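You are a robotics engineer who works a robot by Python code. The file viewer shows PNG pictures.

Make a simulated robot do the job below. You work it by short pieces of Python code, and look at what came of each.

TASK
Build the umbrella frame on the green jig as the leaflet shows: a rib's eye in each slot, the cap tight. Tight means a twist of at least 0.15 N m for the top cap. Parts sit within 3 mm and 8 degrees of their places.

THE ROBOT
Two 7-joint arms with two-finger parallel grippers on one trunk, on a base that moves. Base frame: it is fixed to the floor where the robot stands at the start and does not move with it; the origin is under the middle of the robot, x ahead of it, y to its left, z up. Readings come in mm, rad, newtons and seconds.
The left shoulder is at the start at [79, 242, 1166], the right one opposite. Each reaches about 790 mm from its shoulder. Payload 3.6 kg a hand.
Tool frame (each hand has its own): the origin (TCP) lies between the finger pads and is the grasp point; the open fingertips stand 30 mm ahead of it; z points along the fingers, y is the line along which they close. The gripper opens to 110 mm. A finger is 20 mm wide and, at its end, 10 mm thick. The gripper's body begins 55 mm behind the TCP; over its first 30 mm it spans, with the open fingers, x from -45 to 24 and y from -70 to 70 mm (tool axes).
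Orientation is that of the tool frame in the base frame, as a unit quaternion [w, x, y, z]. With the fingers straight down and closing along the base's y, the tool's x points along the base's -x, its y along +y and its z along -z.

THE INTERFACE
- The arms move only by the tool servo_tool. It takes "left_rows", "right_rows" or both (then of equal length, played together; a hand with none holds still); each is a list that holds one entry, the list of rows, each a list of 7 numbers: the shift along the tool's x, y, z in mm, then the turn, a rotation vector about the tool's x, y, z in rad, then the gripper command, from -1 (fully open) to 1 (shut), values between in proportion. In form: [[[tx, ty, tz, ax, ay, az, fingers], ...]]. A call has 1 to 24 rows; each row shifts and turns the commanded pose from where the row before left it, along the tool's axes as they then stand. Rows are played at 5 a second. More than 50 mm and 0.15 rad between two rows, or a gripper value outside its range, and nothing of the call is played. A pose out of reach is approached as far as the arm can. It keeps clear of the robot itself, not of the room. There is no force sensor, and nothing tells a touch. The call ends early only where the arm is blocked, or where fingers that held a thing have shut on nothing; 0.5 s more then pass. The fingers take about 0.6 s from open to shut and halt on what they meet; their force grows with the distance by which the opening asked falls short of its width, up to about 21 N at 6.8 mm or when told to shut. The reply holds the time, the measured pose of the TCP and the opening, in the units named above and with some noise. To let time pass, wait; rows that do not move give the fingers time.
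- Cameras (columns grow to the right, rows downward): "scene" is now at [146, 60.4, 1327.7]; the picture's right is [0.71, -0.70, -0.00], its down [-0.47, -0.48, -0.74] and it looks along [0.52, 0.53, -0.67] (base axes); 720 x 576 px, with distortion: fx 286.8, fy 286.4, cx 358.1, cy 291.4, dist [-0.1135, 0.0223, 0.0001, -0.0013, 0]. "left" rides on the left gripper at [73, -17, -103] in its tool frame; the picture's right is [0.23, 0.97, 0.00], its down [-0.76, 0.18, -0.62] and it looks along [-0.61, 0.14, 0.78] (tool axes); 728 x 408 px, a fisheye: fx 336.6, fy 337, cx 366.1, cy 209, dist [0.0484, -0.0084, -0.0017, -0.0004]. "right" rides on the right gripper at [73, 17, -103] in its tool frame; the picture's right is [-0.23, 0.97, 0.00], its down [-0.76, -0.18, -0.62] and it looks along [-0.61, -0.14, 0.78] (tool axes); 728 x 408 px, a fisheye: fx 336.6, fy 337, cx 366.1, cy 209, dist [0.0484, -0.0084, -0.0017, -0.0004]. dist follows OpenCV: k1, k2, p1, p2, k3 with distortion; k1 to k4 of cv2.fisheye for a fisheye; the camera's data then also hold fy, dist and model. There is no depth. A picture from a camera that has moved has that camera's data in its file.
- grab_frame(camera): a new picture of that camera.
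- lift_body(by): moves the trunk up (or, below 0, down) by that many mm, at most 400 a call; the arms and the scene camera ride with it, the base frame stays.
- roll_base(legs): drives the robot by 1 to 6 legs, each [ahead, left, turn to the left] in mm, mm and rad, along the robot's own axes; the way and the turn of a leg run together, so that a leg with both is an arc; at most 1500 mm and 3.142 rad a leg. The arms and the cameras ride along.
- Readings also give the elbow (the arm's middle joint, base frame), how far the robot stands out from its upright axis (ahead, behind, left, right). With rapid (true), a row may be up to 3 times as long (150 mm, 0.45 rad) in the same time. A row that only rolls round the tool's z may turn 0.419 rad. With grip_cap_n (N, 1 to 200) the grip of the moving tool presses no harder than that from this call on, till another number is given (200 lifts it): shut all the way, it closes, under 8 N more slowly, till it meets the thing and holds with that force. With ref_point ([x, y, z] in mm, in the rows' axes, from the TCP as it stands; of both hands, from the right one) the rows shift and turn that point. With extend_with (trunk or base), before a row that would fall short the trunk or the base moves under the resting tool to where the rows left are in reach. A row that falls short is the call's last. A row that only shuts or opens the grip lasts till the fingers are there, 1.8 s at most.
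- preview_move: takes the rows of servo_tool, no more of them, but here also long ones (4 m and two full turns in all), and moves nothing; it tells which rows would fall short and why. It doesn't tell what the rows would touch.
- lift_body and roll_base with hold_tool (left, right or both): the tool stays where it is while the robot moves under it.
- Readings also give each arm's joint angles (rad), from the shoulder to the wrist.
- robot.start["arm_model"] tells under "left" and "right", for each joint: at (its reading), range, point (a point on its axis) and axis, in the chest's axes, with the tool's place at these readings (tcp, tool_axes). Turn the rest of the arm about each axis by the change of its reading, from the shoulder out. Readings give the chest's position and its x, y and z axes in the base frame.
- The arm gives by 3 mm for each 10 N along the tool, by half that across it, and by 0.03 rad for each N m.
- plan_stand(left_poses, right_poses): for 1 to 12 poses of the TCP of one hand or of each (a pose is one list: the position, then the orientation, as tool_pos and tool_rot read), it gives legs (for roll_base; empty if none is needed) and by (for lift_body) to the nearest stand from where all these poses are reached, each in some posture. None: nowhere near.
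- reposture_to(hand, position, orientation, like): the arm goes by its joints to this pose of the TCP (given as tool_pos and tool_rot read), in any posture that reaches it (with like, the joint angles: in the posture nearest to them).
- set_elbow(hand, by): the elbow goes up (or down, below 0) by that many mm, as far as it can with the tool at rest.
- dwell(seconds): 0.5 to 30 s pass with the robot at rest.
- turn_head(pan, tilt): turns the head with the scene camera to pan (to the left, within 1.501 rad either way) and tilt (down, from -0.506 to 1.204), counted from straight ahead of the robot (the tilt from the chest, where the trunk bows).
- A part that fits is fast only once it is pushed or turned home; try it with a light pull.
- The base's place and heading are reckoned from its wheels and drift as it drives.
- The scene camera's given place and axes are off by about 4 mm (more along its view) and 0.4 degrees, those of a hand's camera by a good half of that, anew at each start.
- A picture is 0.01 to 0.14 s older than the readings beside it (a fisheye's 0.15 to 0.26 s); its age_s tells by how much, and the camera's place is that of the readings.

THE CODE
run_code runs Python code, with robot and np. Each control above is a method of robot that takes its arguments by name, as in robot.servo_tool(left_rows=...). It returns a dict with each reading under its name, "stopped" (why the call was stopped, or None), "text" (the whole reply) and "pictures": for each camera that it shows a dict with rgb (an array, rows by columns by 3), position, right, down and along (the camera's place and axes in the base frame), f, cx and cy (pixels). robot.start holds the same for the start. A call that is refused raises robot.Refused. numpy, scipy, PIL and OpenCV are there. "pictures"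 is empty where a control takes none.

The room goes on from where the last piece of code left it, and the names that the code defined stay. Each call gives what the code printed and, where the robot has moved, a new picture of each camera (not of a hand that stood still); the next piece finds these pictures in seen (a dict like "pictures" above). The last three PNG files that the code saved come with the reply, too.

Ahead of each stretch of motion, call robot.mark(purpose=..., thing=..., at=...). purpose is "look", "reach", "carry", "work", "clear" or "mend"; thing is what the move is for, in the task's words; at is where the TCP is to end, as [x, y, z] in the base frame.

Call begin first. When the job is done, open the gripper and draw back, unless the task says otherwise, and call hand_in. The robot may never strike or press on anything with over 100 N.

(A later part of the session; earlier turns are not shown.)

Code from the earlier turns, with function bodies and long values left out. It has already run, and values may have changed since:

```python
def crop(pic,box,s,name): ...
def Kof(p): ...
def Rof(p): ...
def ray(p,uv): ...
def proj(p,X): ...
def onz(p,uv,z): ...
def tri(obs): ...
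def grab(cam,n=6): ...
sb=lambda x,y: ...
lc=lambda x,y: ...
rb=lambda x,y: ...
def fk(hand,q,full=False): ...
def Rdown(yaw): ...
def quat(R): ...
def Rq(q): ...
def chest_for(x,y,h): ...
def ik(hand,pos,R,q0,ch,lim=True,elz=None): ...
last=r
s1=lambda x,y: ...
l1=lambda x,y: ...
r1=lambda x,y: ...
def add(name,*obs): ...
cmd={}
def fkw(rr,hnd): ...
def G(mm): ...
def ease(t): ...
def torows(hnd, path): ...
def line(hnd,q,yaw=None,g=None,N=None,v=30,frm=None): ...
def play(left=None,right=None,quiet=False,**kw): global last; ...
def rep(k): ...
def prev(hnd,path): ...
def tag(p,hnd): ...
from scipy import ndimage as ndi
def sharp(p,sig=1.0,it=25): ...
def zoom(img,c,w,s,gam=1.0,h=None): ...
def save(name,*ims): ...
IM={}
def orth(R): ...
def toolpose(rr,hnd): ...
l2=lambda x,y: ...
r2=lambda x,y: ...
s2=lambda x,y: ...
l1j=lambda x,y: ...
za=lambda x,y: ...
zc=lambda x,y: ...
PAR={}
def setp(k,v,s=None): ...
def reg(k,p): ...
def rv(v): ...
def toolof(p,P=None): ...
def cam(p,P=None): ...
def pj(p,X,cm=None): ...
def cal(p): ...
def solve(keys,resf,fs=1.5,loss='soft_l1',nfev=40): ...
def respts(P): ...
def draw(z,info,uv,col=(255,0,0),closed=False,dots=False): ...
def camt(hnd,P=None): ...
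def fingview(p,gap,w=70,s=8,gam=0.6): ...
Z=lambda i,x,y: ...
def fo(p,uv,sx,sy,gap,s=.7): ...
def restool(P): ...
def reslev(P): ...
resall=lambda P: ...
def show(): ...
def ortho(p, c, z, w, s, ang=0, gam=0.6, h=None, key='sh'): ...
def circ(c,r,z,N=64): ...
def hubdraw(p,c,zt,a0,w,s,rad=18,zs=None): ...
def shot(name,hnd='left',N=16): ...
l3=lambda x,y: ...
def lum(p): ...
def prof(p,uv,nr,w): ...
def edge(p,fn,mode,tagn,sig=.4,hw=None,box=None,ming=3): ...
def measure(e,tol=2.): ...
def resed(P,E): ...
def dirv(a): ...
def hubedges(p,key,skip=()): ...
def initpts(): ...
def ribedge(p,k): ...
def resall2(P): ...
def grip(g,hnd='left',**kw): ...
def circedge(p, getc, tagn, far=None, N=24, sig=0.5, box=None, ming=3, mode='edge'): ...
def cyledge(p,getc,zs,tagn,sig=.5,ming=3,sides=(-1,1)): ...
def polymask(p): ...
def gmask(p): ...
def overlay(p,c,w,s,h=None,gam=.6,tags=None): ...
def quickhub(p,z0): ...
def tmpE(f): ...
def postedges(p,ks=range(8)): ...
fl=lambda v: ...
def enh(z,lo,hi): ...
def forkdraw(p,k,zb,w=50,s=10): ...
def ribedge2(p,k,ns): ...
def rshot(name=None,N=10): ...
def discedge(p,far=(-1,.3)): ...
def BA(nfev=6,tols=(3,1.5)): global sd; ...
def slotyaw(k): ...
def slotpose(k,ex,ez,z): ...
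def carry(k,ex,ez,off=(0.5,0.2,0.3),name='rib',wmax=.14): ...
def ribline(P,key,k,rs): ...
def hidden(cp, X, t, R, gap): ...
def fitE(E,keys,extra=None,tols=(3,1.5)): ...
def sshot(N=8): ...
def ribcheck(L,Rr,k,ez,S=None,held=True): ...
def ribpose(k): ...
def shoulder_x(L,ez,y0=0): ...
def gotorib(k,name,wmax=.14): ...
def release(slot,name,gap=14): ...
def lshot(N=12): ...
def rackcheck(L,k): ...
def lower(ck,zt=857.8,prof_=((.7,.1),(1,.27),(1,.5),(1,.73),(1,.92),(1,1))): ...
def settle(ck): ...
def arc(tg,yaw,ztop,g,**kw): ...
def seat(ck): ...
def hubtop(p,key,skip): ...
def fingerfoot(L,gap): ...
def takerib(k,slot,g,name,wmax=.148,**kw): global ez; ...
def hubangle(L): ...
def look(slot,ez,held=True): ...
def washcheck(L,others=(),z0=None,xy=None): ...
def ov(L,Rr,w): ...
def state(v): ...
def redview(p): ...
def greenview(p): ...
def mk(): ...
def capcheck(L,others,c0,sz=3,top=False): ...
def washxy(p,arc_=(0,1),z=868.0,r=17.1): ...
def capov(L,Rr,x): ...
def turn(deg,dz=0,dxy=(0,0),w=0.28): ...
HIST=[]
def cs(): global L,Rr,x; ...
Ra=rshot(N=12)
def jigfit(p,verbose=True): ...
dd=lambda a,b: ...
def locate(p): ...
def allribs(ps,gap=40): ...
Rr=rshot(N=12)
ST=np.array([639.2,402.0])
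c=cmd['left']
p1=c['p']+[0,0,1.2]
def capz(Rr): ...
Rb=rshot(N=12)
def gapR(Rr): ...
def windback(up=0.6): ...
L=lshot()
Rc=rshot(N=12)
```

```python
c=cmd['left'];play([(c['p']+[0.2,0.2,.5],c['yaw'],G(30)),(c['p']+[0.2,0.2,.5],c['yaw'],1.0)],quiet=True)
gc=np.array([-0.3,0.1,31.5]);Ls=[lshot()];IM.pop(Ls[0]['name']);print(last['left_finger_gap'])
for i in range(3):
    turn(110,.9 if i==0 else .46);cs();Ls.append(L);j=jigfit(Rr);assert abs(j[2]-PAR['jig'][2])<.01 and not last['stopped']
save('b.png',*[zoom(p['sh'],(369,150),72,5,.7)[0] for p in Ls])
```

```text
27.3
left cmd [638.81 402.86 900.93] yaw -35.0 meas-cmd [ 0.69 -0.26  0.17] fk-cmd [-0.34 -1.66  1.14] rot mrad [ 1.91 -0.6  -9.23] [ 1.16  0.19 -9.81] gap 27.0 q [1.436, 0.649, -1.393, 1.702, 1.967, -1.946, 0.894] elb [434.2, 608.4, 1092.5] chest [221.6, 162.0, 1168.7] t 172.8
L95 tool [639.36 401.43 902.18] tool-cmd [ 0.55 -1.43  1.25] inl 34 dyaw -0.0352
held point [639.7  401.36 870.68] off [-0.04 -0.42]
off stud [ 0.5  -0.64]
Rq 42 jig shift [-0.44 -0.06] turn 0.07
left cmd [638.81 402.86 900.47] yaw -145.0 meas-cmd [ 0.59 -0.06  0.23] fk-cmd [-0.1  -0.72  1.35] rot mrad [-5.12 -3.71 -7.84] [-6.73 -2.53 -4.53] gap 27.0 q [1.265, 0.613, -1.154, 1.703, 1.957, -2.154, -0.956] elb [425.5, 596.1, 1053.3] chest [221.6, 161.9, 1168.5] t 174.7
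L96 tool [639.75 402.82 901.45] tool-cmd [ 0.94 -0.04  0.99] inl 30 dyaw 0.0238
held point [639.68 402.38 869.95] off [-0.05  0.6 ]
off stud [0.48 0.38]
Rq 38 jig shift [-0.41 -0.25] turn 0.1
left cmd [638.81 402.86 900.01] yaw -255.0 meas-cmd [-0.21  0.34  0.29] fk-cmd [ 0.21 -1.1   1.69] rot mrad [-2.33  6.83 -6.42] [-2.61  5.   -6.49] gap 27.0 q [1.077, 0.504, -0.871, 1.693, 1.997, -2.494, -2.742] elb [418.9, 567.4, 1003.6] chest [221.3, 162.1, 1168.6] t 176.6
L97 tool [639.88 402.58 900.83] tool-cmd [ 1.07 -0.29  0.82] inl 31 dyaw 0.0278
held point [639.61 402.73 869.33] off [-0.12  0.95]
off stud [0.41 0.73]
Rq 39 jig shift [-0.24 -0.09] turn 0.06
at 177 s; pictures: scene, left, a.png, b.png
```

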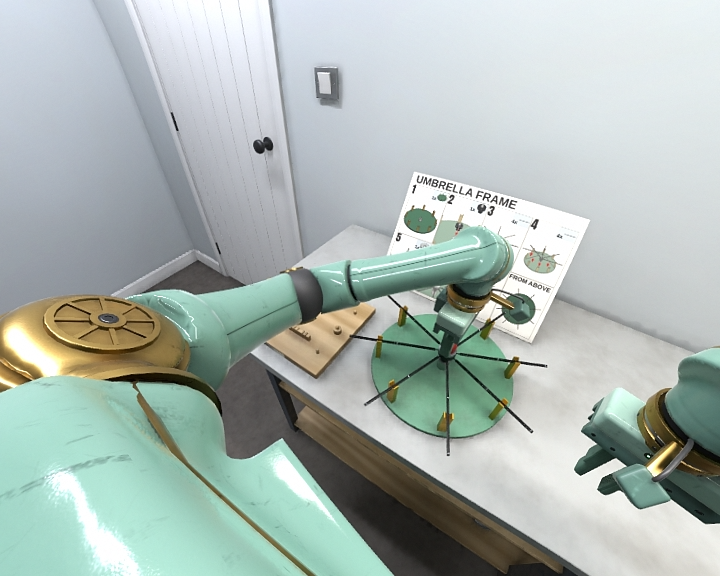

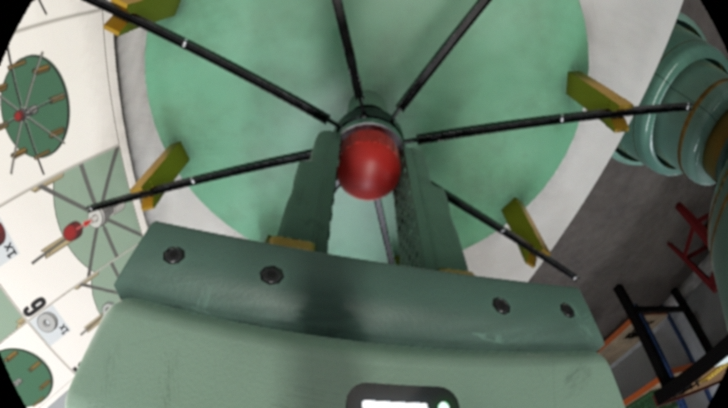

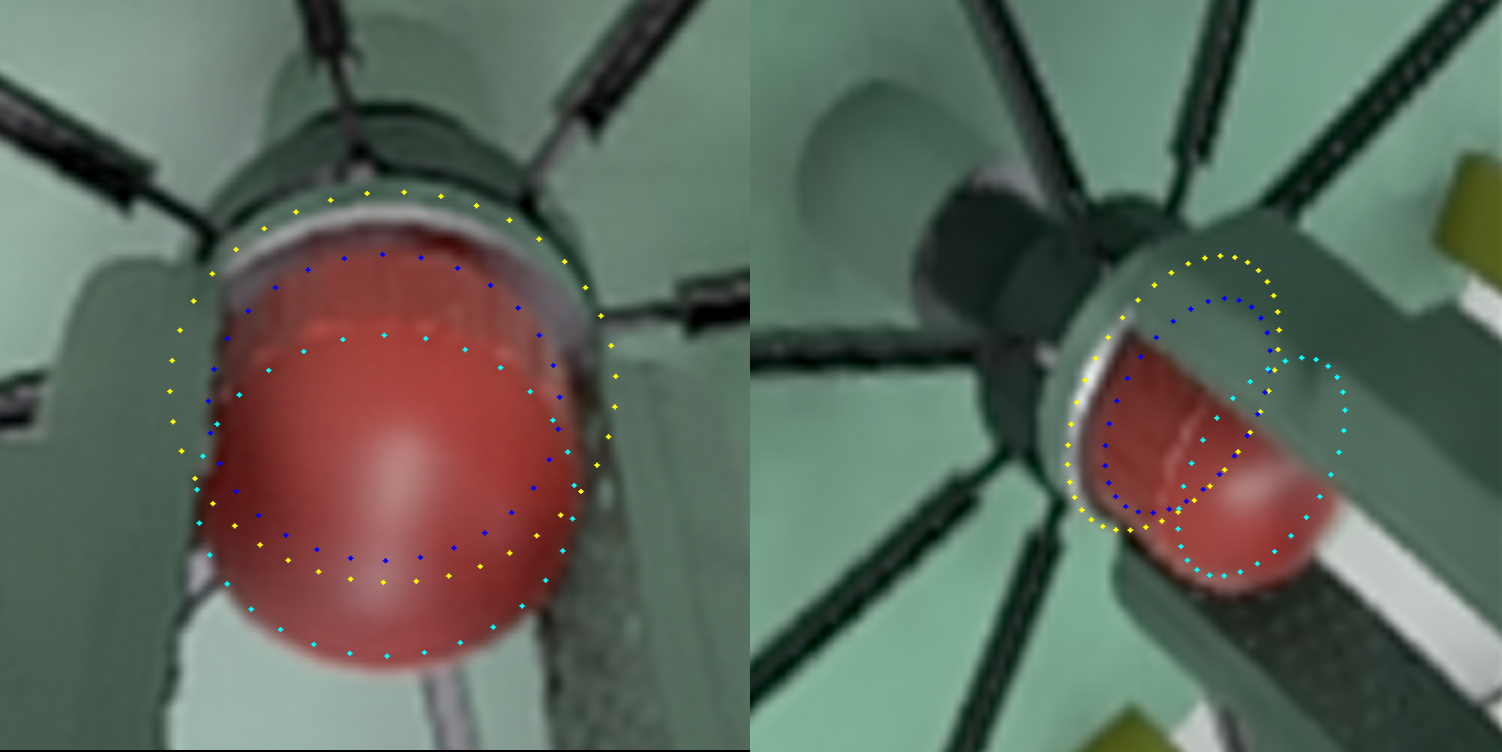

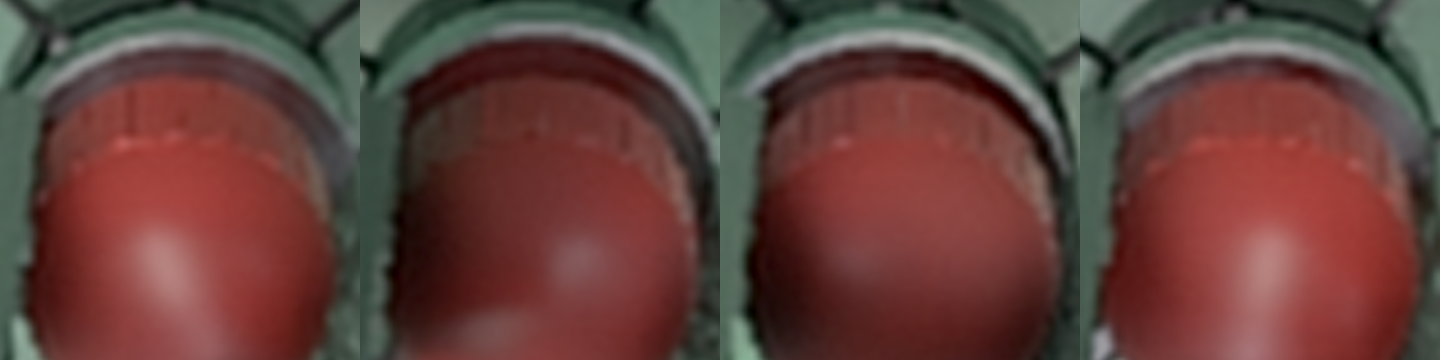

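```python
c=cmd['left'];p1=c['p']+[0,0,.8];play([(p1,c['yaw'],G(40)),(p1,c['yaw'],G(40))],quiet=True);Rd=rshot(N=12);print('dome',capz(Rd))
turn(-180,w=.4);grip(1.0);Ls=[lshot(20)];IM.pop(Ls[0]['name'])
for i in range(2):
    turn(90,.7 if i==0 else .3,w=.22);cs();Ls.append(L);j=jigfit(Rr);print('dome',capz(Rr));assert abs(j[2]-PAR['jig'][2])<.01 and not last['stopped']
save('b.png',*[zoom(p['sh'],(369,150),72,6,.7)[0] for p in Ls])
```

```text
dome 893.4999999999877
left cmd [638.81 402.86 900.81] yaw -75.0 meas-cmd [-0.41 -0.56 -1.21] fk-cmd [-1.75 -1.69 -0.83] rot mrad [0.   0.   3.58] [ 0.89 -0.57  3.85] gap 40.1 q [1.37, 0.641, -1.311, 1.705, 1.955, -2.014, 0.232] elb [430.1, 604.5, 1078.6] chest [221.1, 161.6, 1169.0] t 179.6
left cmd [638.81 402.86 900.81] yaw -75.0 meas-cmd [-0.31 -0.56 -0.41] fk-cmd [-0.56 -0.94  0.47] rot mrad [ 1.59 -1.22 -3.61] [ 1.91 -3.42 -3.65] gap 27.1 q [1.372, 0.641, -1.309, 1.703, 1.955, -2.016, 0.223] elb [430.1, 604.5, 1078.6] chest [221.1, 161.6, 1169.0] t 180.1
left cmd [638.81 402.86 900.11] yaw -165.0 meas-cmd [ 0.09 -0.96 -0.51] fk-cmd [ 0.11 -2.98  0.76] rot mrad [  5.01  -7.41 -11.1 ] [  3.78  -4.64 -12.08] gap 27.1 q [1.234, 0.593, -1.115, 1.702, 1.951, -2.206, -1.286] elb [425.7, 591.0, 1045.6] chest [221.4, 161.5, 1168.8] t 182.3
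L99 tool [639.73 400.38 900.29] tool-cmd [ 0.92 -2.48  0.18] inl 32 dyaw 0.0323
held point [639.7  400.4  868.79] off [-0.03 -1.38]
off stud [ 0.5 -1.6]
Rq 40 jig shift [-0.39 -0.16] turn 0.07
dome 892.5999999999885
left cmd [638.81 402.86 899.81] yaw -255.0 meas-cmd [-0.41 -0.06  0.59] fk-cmd [-1.1  -0.74  0.76] rot mrad [ 3.54 -5.24  4.8 ] [ 2.83 -5.08  5.7 ] gap 26.8 q [1.08, 0.517, -0.888, 1.707, 1.976, -2.464, -2.742] elb [414.1, 573.9, 1007.8] chest [221.2, 161.8, 1168.8] t 184.4
L100 tool [638.92 401.75 900.29] tool-cmd [ 0.11 -1.12  0.49] inl 44 dyaw 0.0394
held point [638.9  402.11 868.79] off [-0.83  0.33]
off stud [-0.3   0.11]
Rq 41 jig shift [-0.34 -0.21] turn 0.06
dome 892.9999999999882
at 184 s; pictures: scene, a.png, b.png
```

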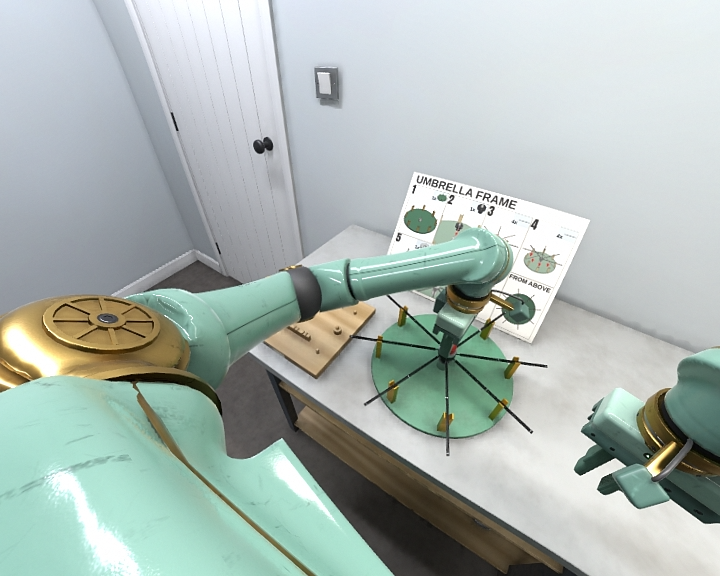

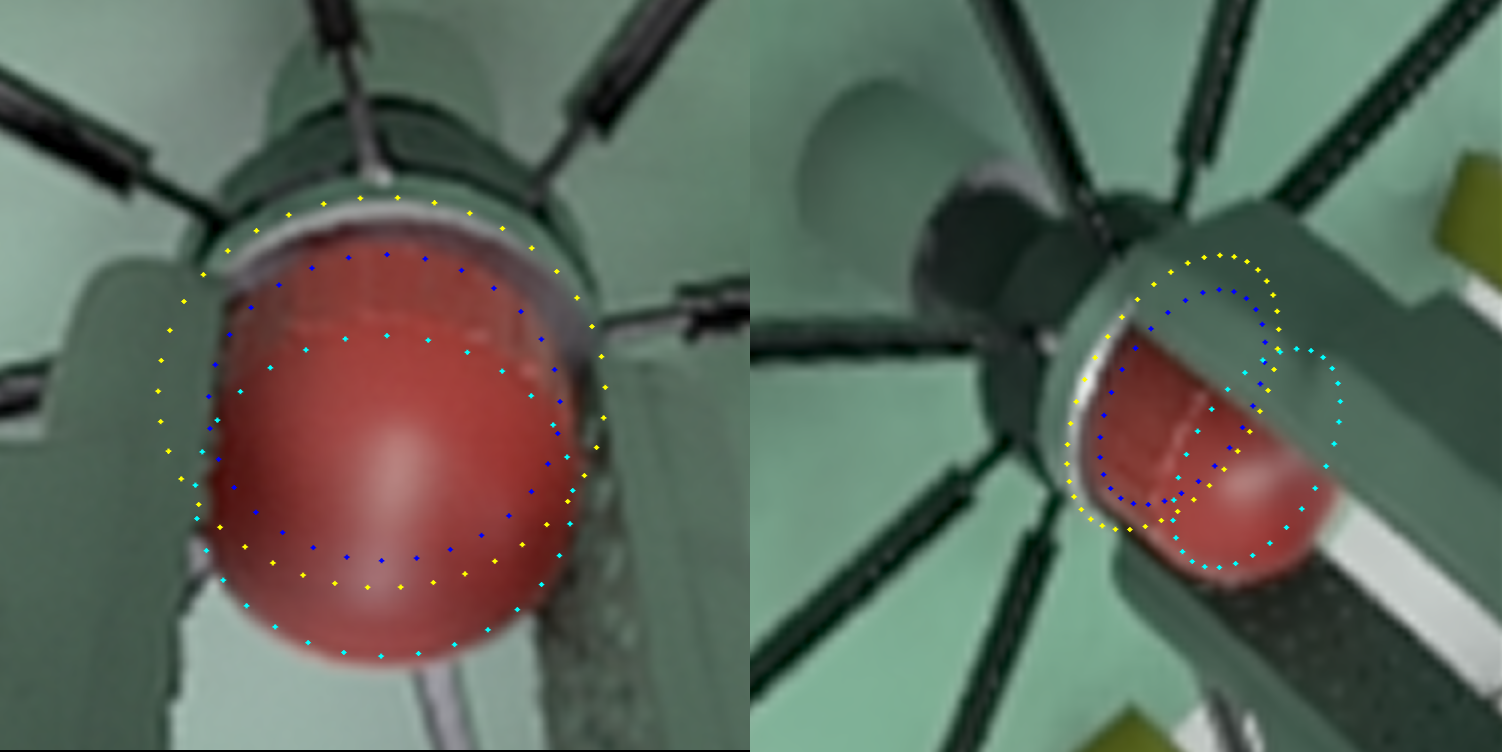

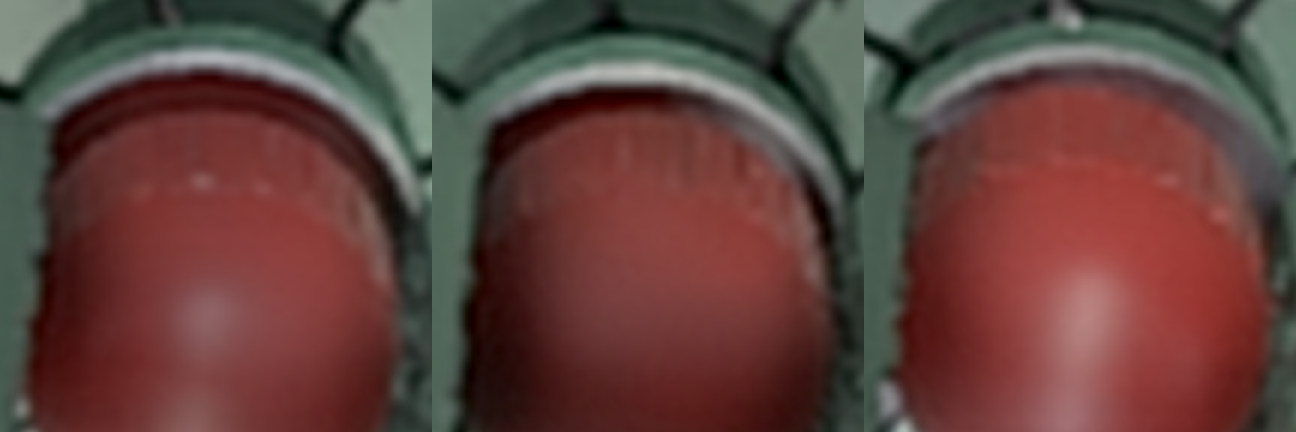

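```python
Lp,Rp=L,rshot(N=20)
c=cmd['left'];play([(c['p'],c['yaw']-np.radians(a_),1.0) for a_ in(3,7,11,11)])
L=lshot(20);locate(L);IM.pop(L['name']);Rr=rshot(N=20);print('dome',capz(Rr));jigfit(Rr)
Sn=sshot(12);fitE(tmpE(lambda:(postedges(Sn),discedge(Sn))),['d_Sq']);allribs([L,Rr,Sn])
save('a.png',*[zoom(p,(680,140),70,9,.7)[0] for p in(Rp,Rr)]);save('b.png',*[zoom(p['sh'],(369,150),90,7,.7)[0] for p in(Lp,L)])
save('c.png',ortho(L,PAR['jig'],857.5,80,12,slotyaw(2),.5))
```

```text
left cmd [638.81 402.86 899.81] yaw -266.0 meas-cmd [-0.11  0.64 -0.51] fk-cmd [-0.94 -0.97  0.18] rot mrad [ 2.93 -2.73  8.  ] [ 3.86 -1.44  5.48] gap 27.4 q [1.066, 0.504, -0.866, 1.702, 1.984, -2.498, -2.92] elb [415.3, 570.2, 1004.7] chest [221.1, 161.7, 1168.8] t 185.2
L101 tool [639.24 402.4  900.2 ] tool-cmd [ 0.43 -0.46  0.39] inl 45 dyaw 0.048
dome 892.6999999999884
Rq 42 jig shift [-0.23 -0.24] turn 0.06
0 lat eye -2.06 fork -0.40 z 857.2 857.7 eye r [('l', 12.5), ('r', 12.5)] [29, 25, 5]
1 lat eye -1.88 fork -0.19 z 857.3 857.6 eye r [] [15, 7]
2 lat eye -0.54 fork -0.13 z 857.4 857.6 eye r [] [0, 9]
3 lat eye -1.75 fork -0.18 z 857.5 857.6 eye r [] [0, 5, 29]
4 lat eye -2.43 fork -0.56 z 857.0 857.4 eye r [] [21, 12, 29]
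5 lat eye -2.08 fork -0.49 z 858.0 858.0 eye r [('l', 13.3), ('r', 16.1)] [27, 21, 28]
6 lat eye -2.78 fork -0.55 z 857.9 857.7 eye r [('l', 13.1), ('r', 10.0)] [11, 27, 29]
7 lat eye -2.35 fork -1.13 z 857.3 858.1 eye r [('l', 13.3), ('r', 13.8)] [11, 20, 29]
mean lat -1.98 => hub turn about -8.7 deg
at 185 s; pictures: scene, left, a.png, b.png, c.png
```

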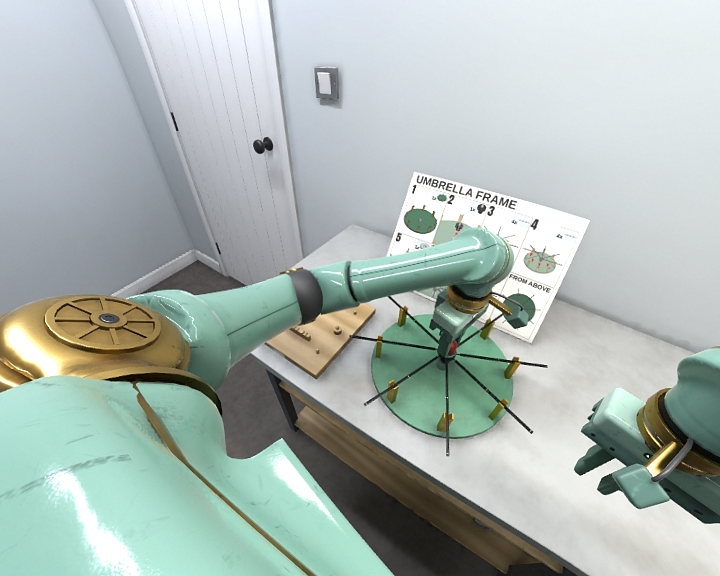

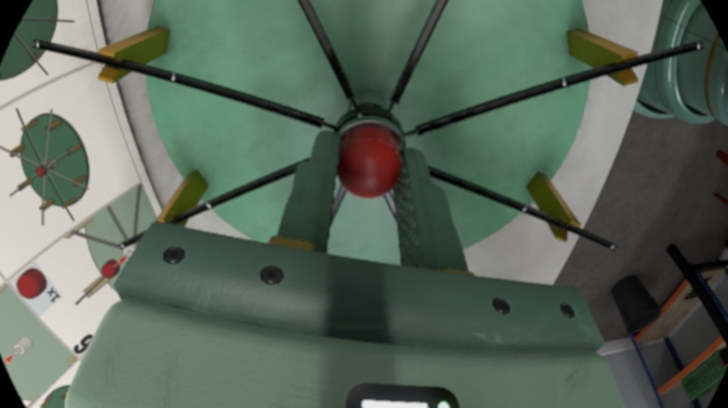

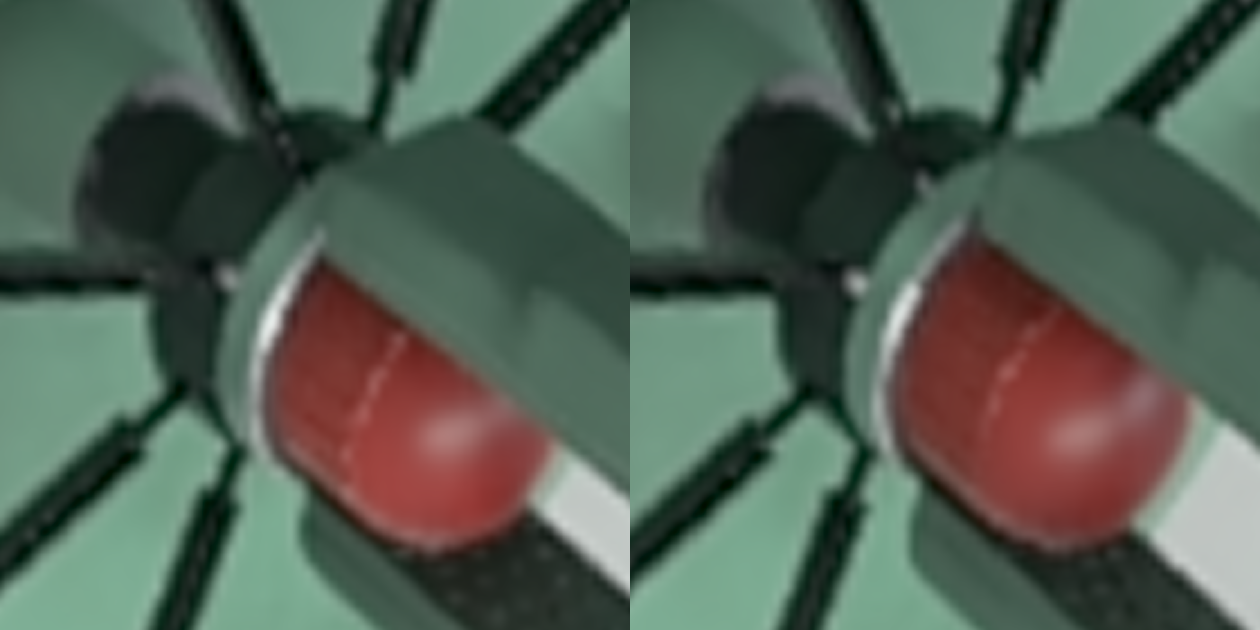

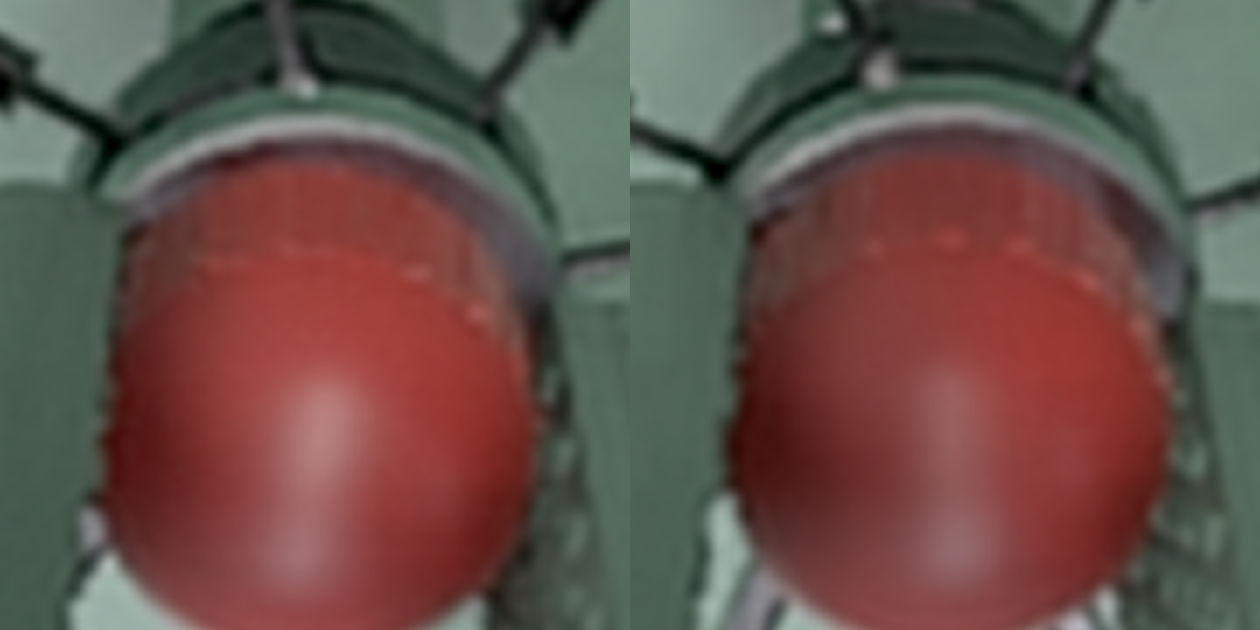

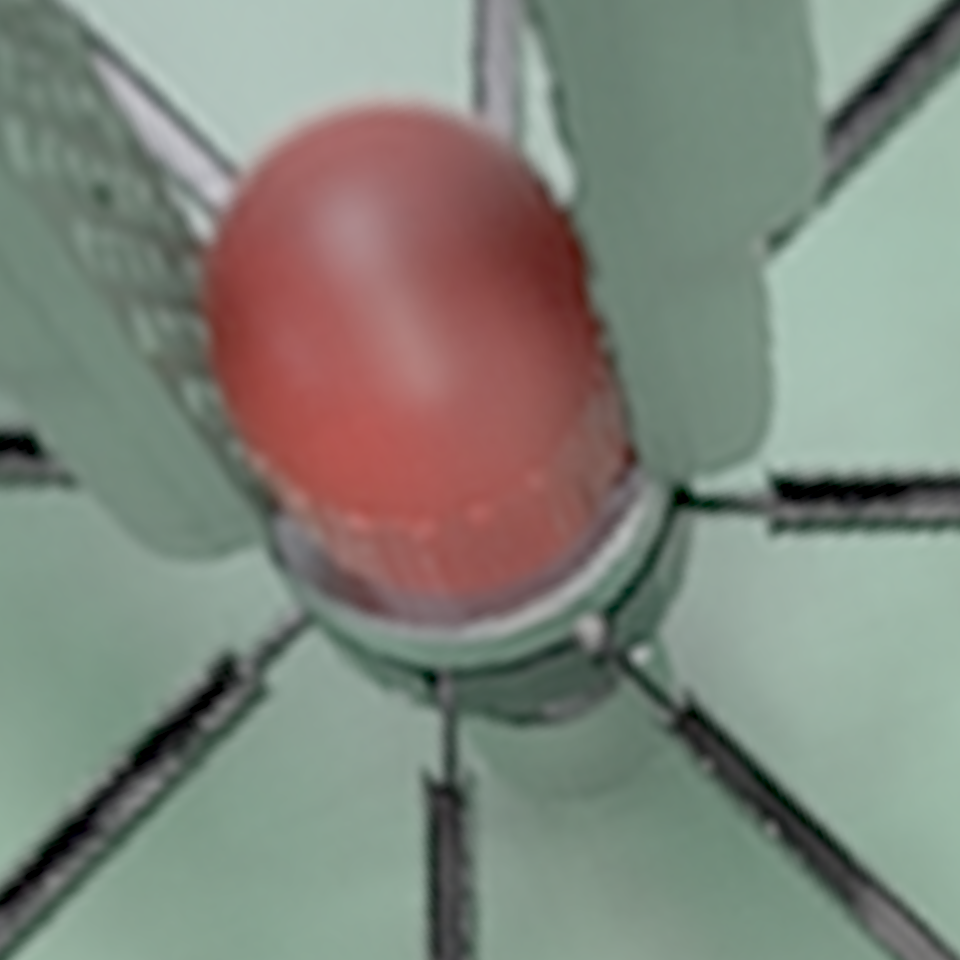

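```python
robot.mark(purpose='work',thing="square the hub and ribs to the jig's forks",at=fl(cmd['left']['p']))
c=cmd['left'];play([(c['p']+np.array([.3,-.3,-.3])*min(1,a_/4),c['yaw']+np.radians(a_),1.0) for a_ in(2,4.5,6.5,7,7)])
def assess():
    global L,Rr,Sn
    L=lshot(16);locate(L);IM.pop(L['name']);Rr=rshot(N=16);print('dome',capz(Rr));jigfit(Rr)
    Sn=sshot(12);fitE(tmpE(lambda:(postedges(Sn),discedge(Sn))),['d_Sq']);return allribs([L,Rr,Sn])
res=assess()
save('a.png',zoom(Rr,(668,135),110,8,.7)[0]);save('c.png',ortho(L,PAR['jig'],857.5,80,12,slotyaw(2),.5))
```

```text
left cmd [639.11 402.56 899.51] yaw -259.0 meas-cmd [-0.61  0.54 -0.21] fk-cmd [-0.33 -1.77  1.51] rot mrad [ 2.81  0.27 -6.57] [ 1.88 -0.03 -6.54] gap 27.3 q [1.072, 0.504, -0.871, 1.702, 1.99, -2.496, -2.806] elb [419.2, 566.8, 1006.5] chest [222.1, 161.9, 1168.7] t 186.6
L102 tool [639.51 401.96 900.05] tool-cmd [ 0.4  -0.61  0.54] inl 48 dyaw 0.003
dome 892.7999999999884
Rq 42 jig shift [-0.17 -0.15] turn 0.07
0 lat eye -1.07 fork -0.65 z 857.5 858.0 eye r [('l', 12.9), ('r', 12.4)] [28, 25, 3]
1 lat eye -0.73 fork -0.19 z 857.4 857.6 eye r [] [20, 8]
2 lat eye -0.40 fork -0.49 z 857.4 857.7 eye r [] [0, 11]
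3 lat eye -0.47 fork -0.40 z 857.4 857.6 eye r [] [0, 5, 29]
4 lat eye -0.60 fork -0.47 z 857.3 857.5 eye r [] [21, 13, 29]
5 lat eye -0.36 fork -0.30 z 858.0 857.9 eye r [('l', 13.4), ('r', 18.5)] [27, 21, 29]
6 lat eye -1.02 fork -0.58 z 857.6 857.7 eye r [('l', 13.6), ('r', 16.0)] [12, 29, 29]
7 lat eye -0.97 fork -0.93 z 857.4 858.0 eye r [('l', 13.7), ('r', 13.9)] [10, 20, 29]
mean lat -0.7 => hub turn about -3.1 deg
at 187 s; pictures: scene, left, a.png, c.png
```

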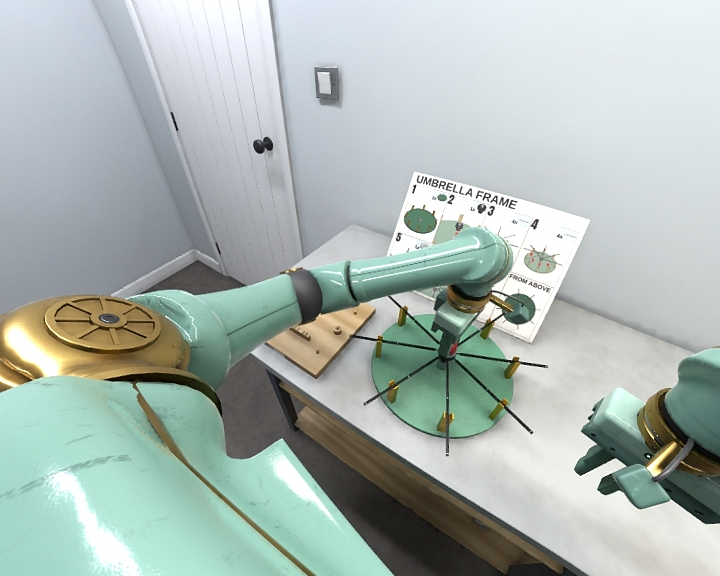

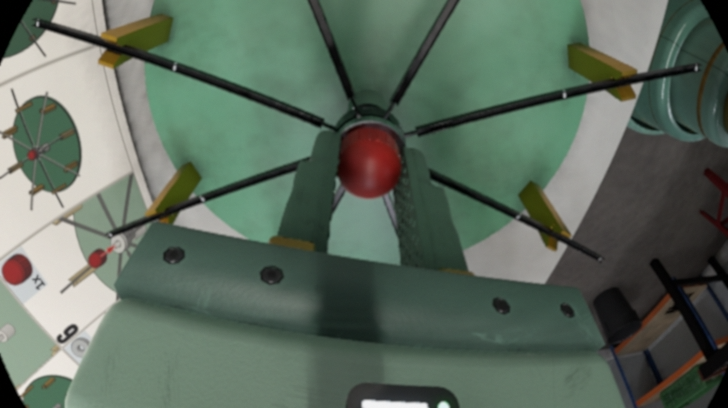

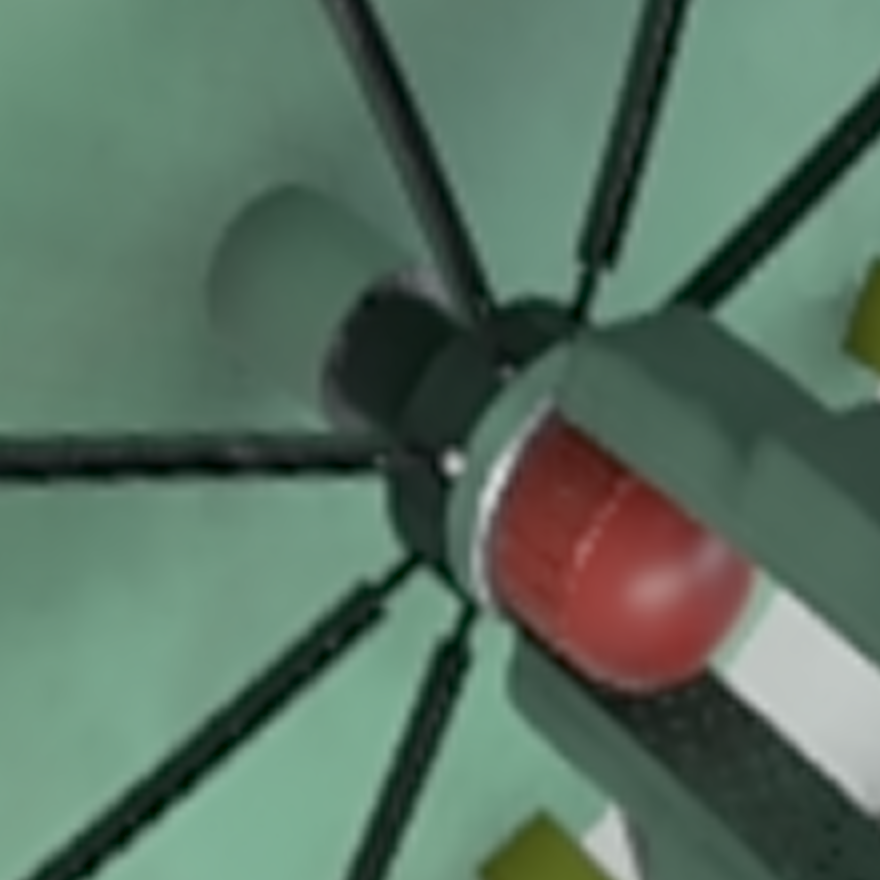

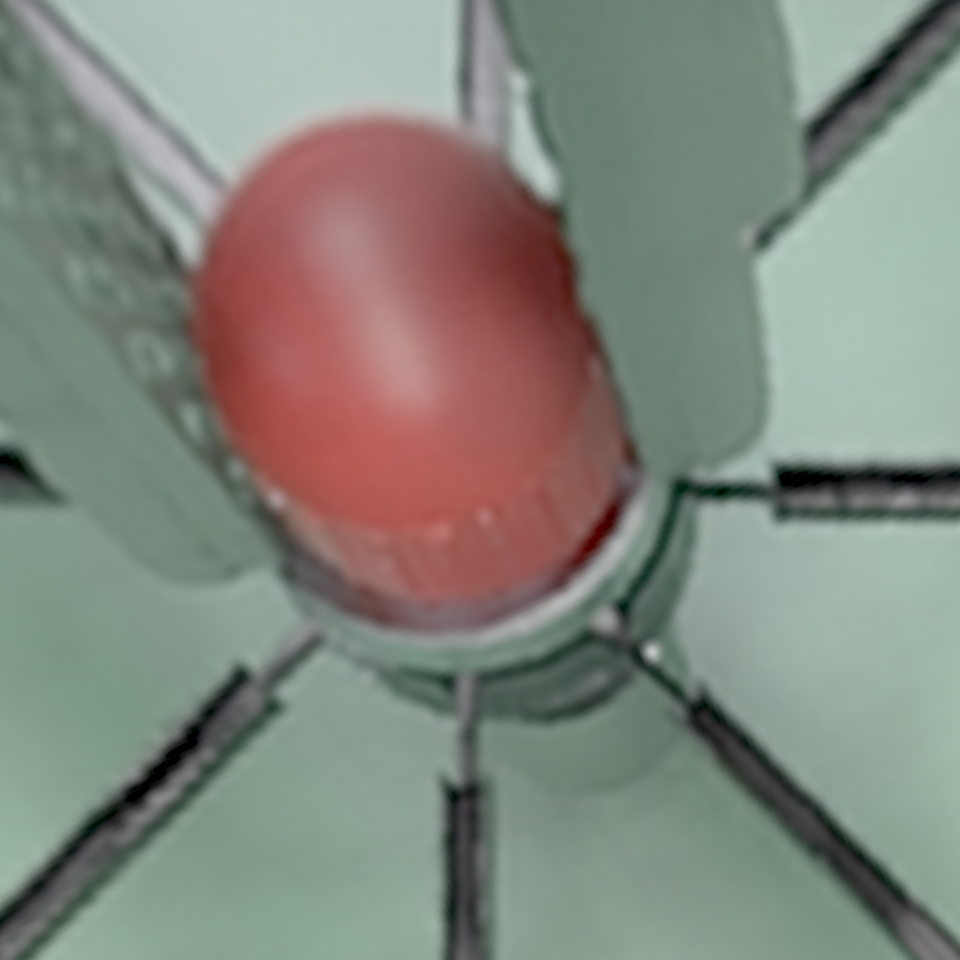

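```python
c=cmd['left'];p0=c['p'].copy();y0=c['yaw'];tg=np.array([580,445,1010.]);yg=np.radians(-35)
robot.mark(purpose='clear',thing='finished umbrella frame',at=fl(tg))
play([(p0+[0,0,.4],y0,G(60)),(p0+[0,0,.8],y0,G(60))],quiet=True)
N=20;path=[]
for i in range(1,N+1):
    zf=ease(min(1,i/10));s=ease(np.clip((i-3)/(N-3),0,1));path.append((np.r_[p0[:2]+(tg[:2]-p0[:2])*s,p0[2]+.8+(tg[2]-p0[2]-.8)*zf],y0+(yg-y0)*s,-1.0))
play(path,rapid=True)
res=assess()
save('a.png',zoom(Rr,(668,135),110,8,.7)[0]);save('b.png',ortho(L,PAR['jig'],857.5,440,2.6,slotyaw(0),.7));save('c.png',ortho(L,PAR['jig'],857.5,90,10,slotyaw(0),.5))
```

```text
left cmd [ 580.  445. 1010.] yaw -35.0 meas-cmd [ 0.5 -0.8 -0.6] fk-cmd [ 0.66  0.02 -0.77] rot mrad [-4.41 -0.7  -0.39] [-1.64 -1.95 -1.89] gap 109.9 q [1.99, 0.888, -1.777, 1.983, 2.281, -1.81, 0.88] elb [382.7, 658.0, 1217.9] chest [222.8, 163.1, 1168.7] t 191.6
L103 tool [ 579.63  444.77 1010.35] tool-cmd [-0.37 -0.23  0.35] inl 72 dyaw -0.0396
dome 893.0999999999881
Rq 44 jig shift [-0.41 -0.3 ] turn 0.09
0 lat eye -1.03 fork -0.57 z 857.5 858.1 eye r [('r', 12.5)] [19, 25, 27]
1 lat eye -0.89 fork -0.12 z 857.6 858.0 eye r [] [20, 22, 13]
2 lat eye -0.82 fork -0.00 z 857.4 858.0 eye r [('l', 12.8)] [29, 8, 12]
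3 lat eye -0.56 fork -0.16 z 857.3 857.9 eye r [('l', 11.7)] [20, 9, 29]
4 lat eye -0.25 fork -0.12 z 857.5 858.1 eye r [('l', 12.9), ('r', 13.0)] [21, 13, 29]
5 lat eye -0.51 fork -0.02 z 857.7 858.2 eye r [('l', 13.2), ('r', 15.4)] [25, 21, 28]
6 lat eye -0.36 fork -0.12 z 857.1 857.1 eye r [('r', 15.2)] [20, 28, 29]
7 lat eye -0.70 fork -0.06 z 857.2 857.3 eye r [('r', 13.8)] [13, 20, 29]
mean lat -0.64 => hub turn about -2.8 deg
at 192 s; pictures: scene, left, a.png, b.png, c.png
```

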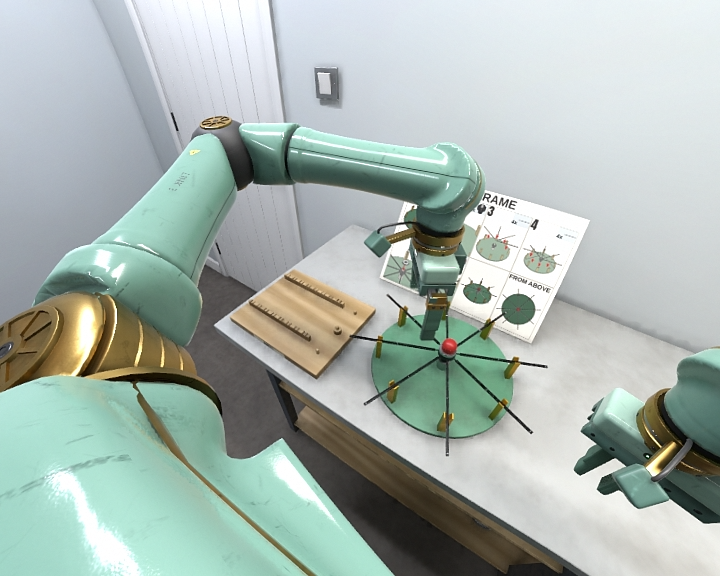

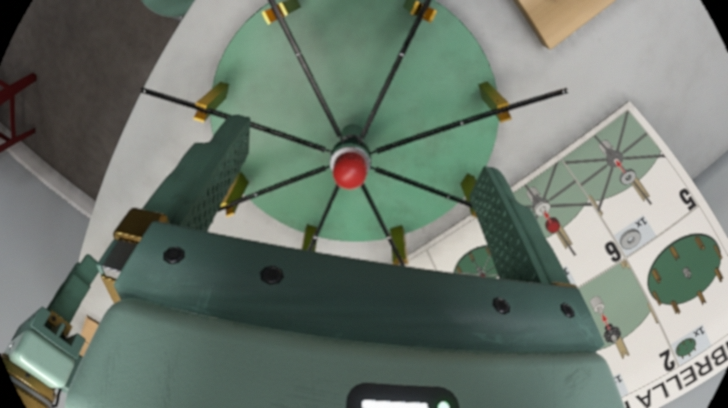

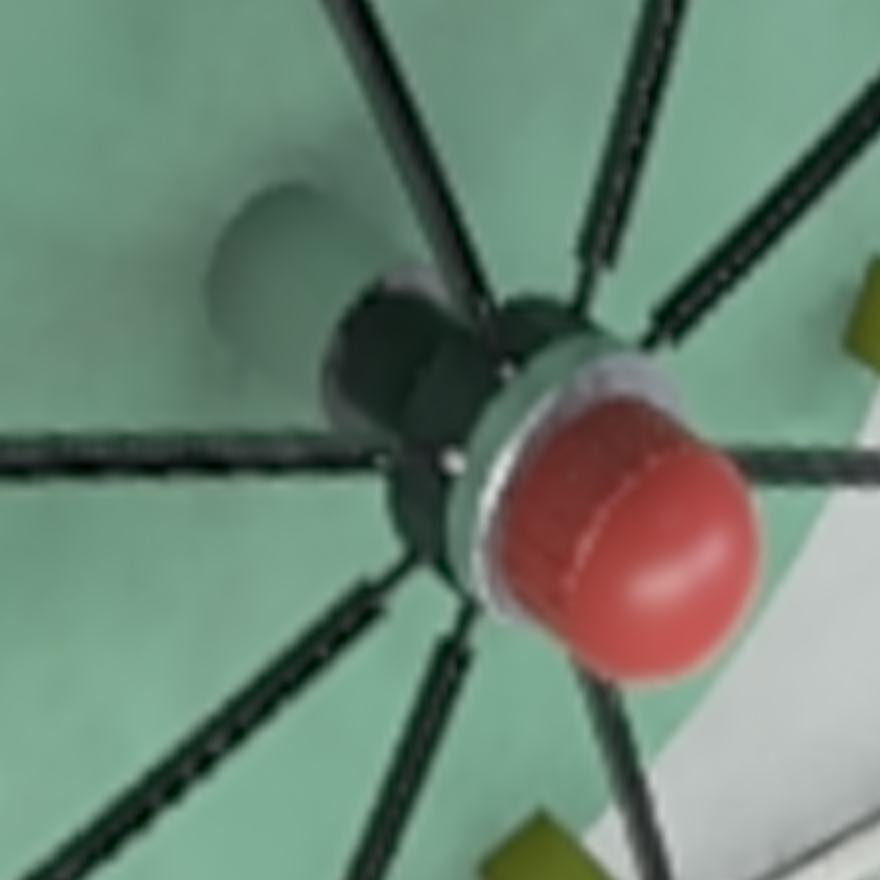

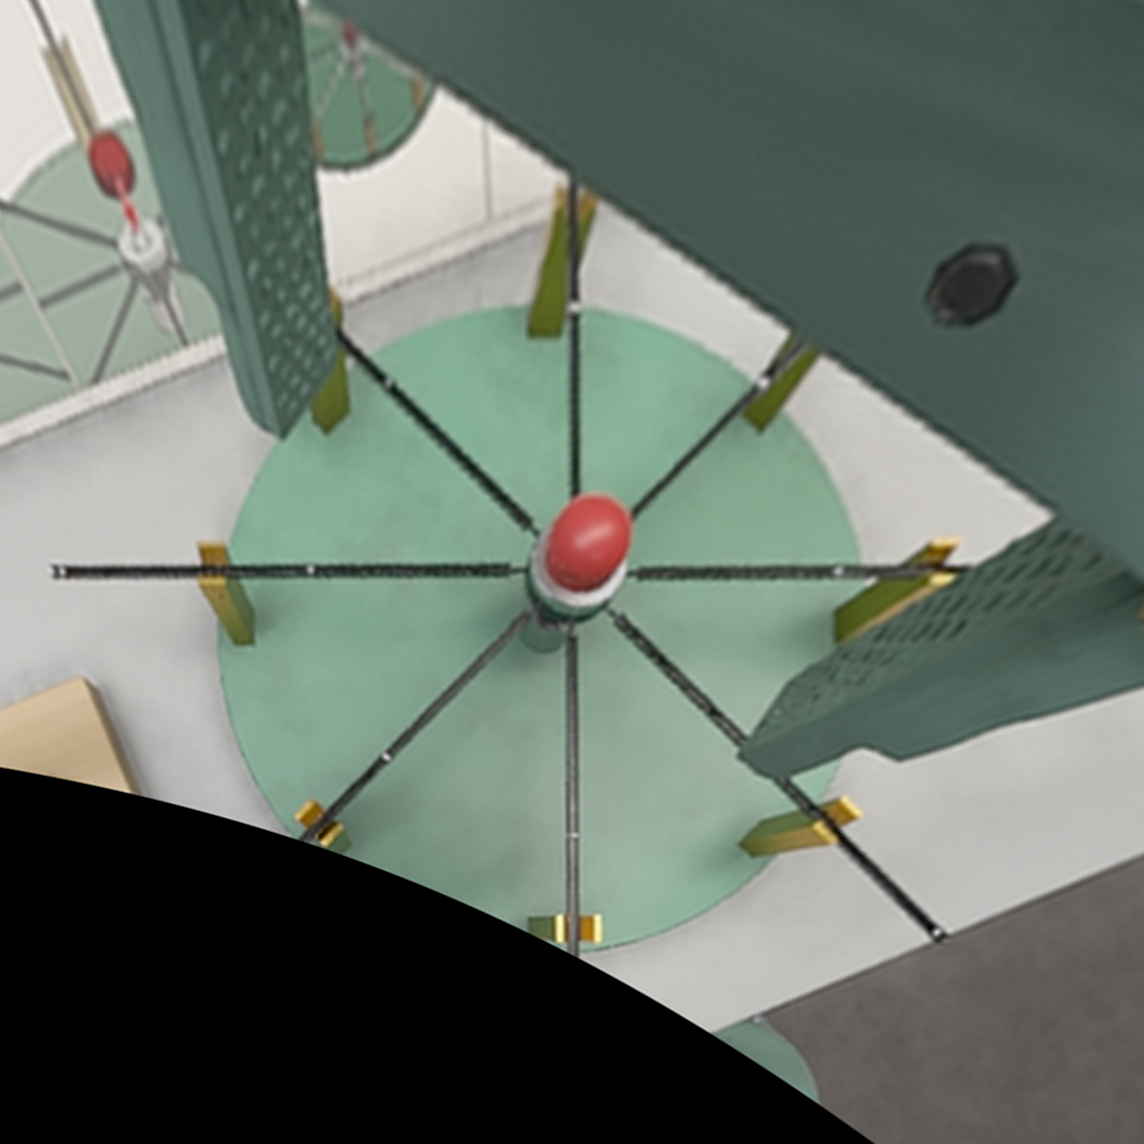

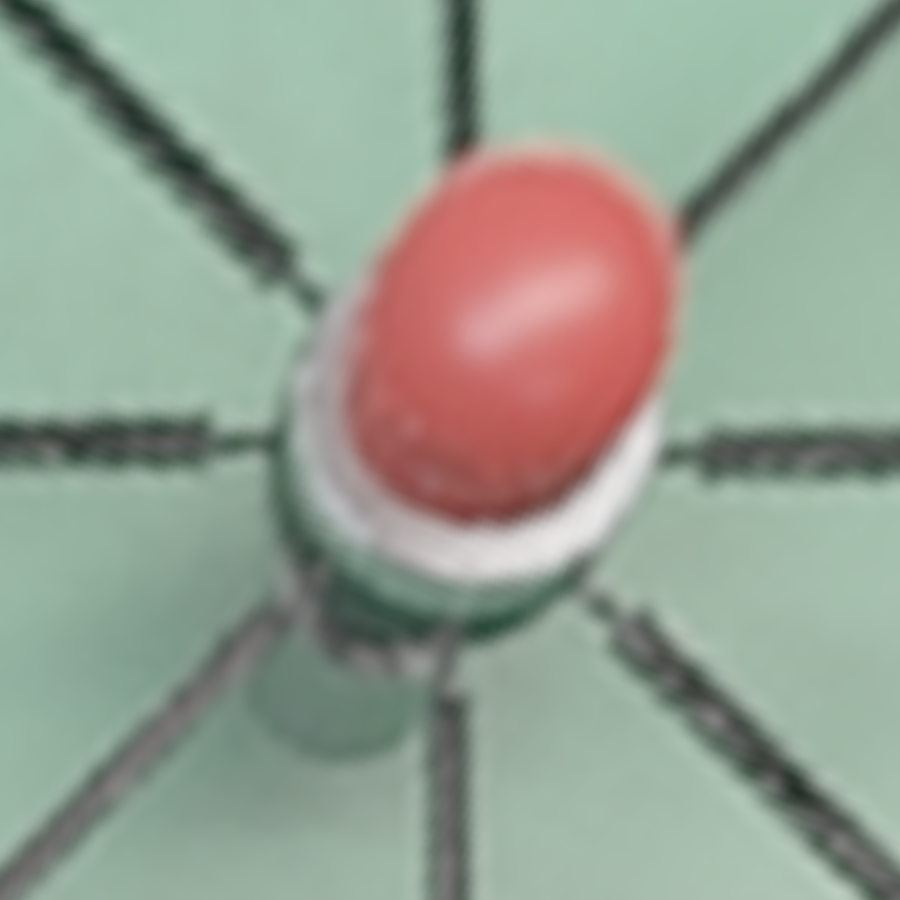

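Request:
hand_in()

```text
Handed in.
```

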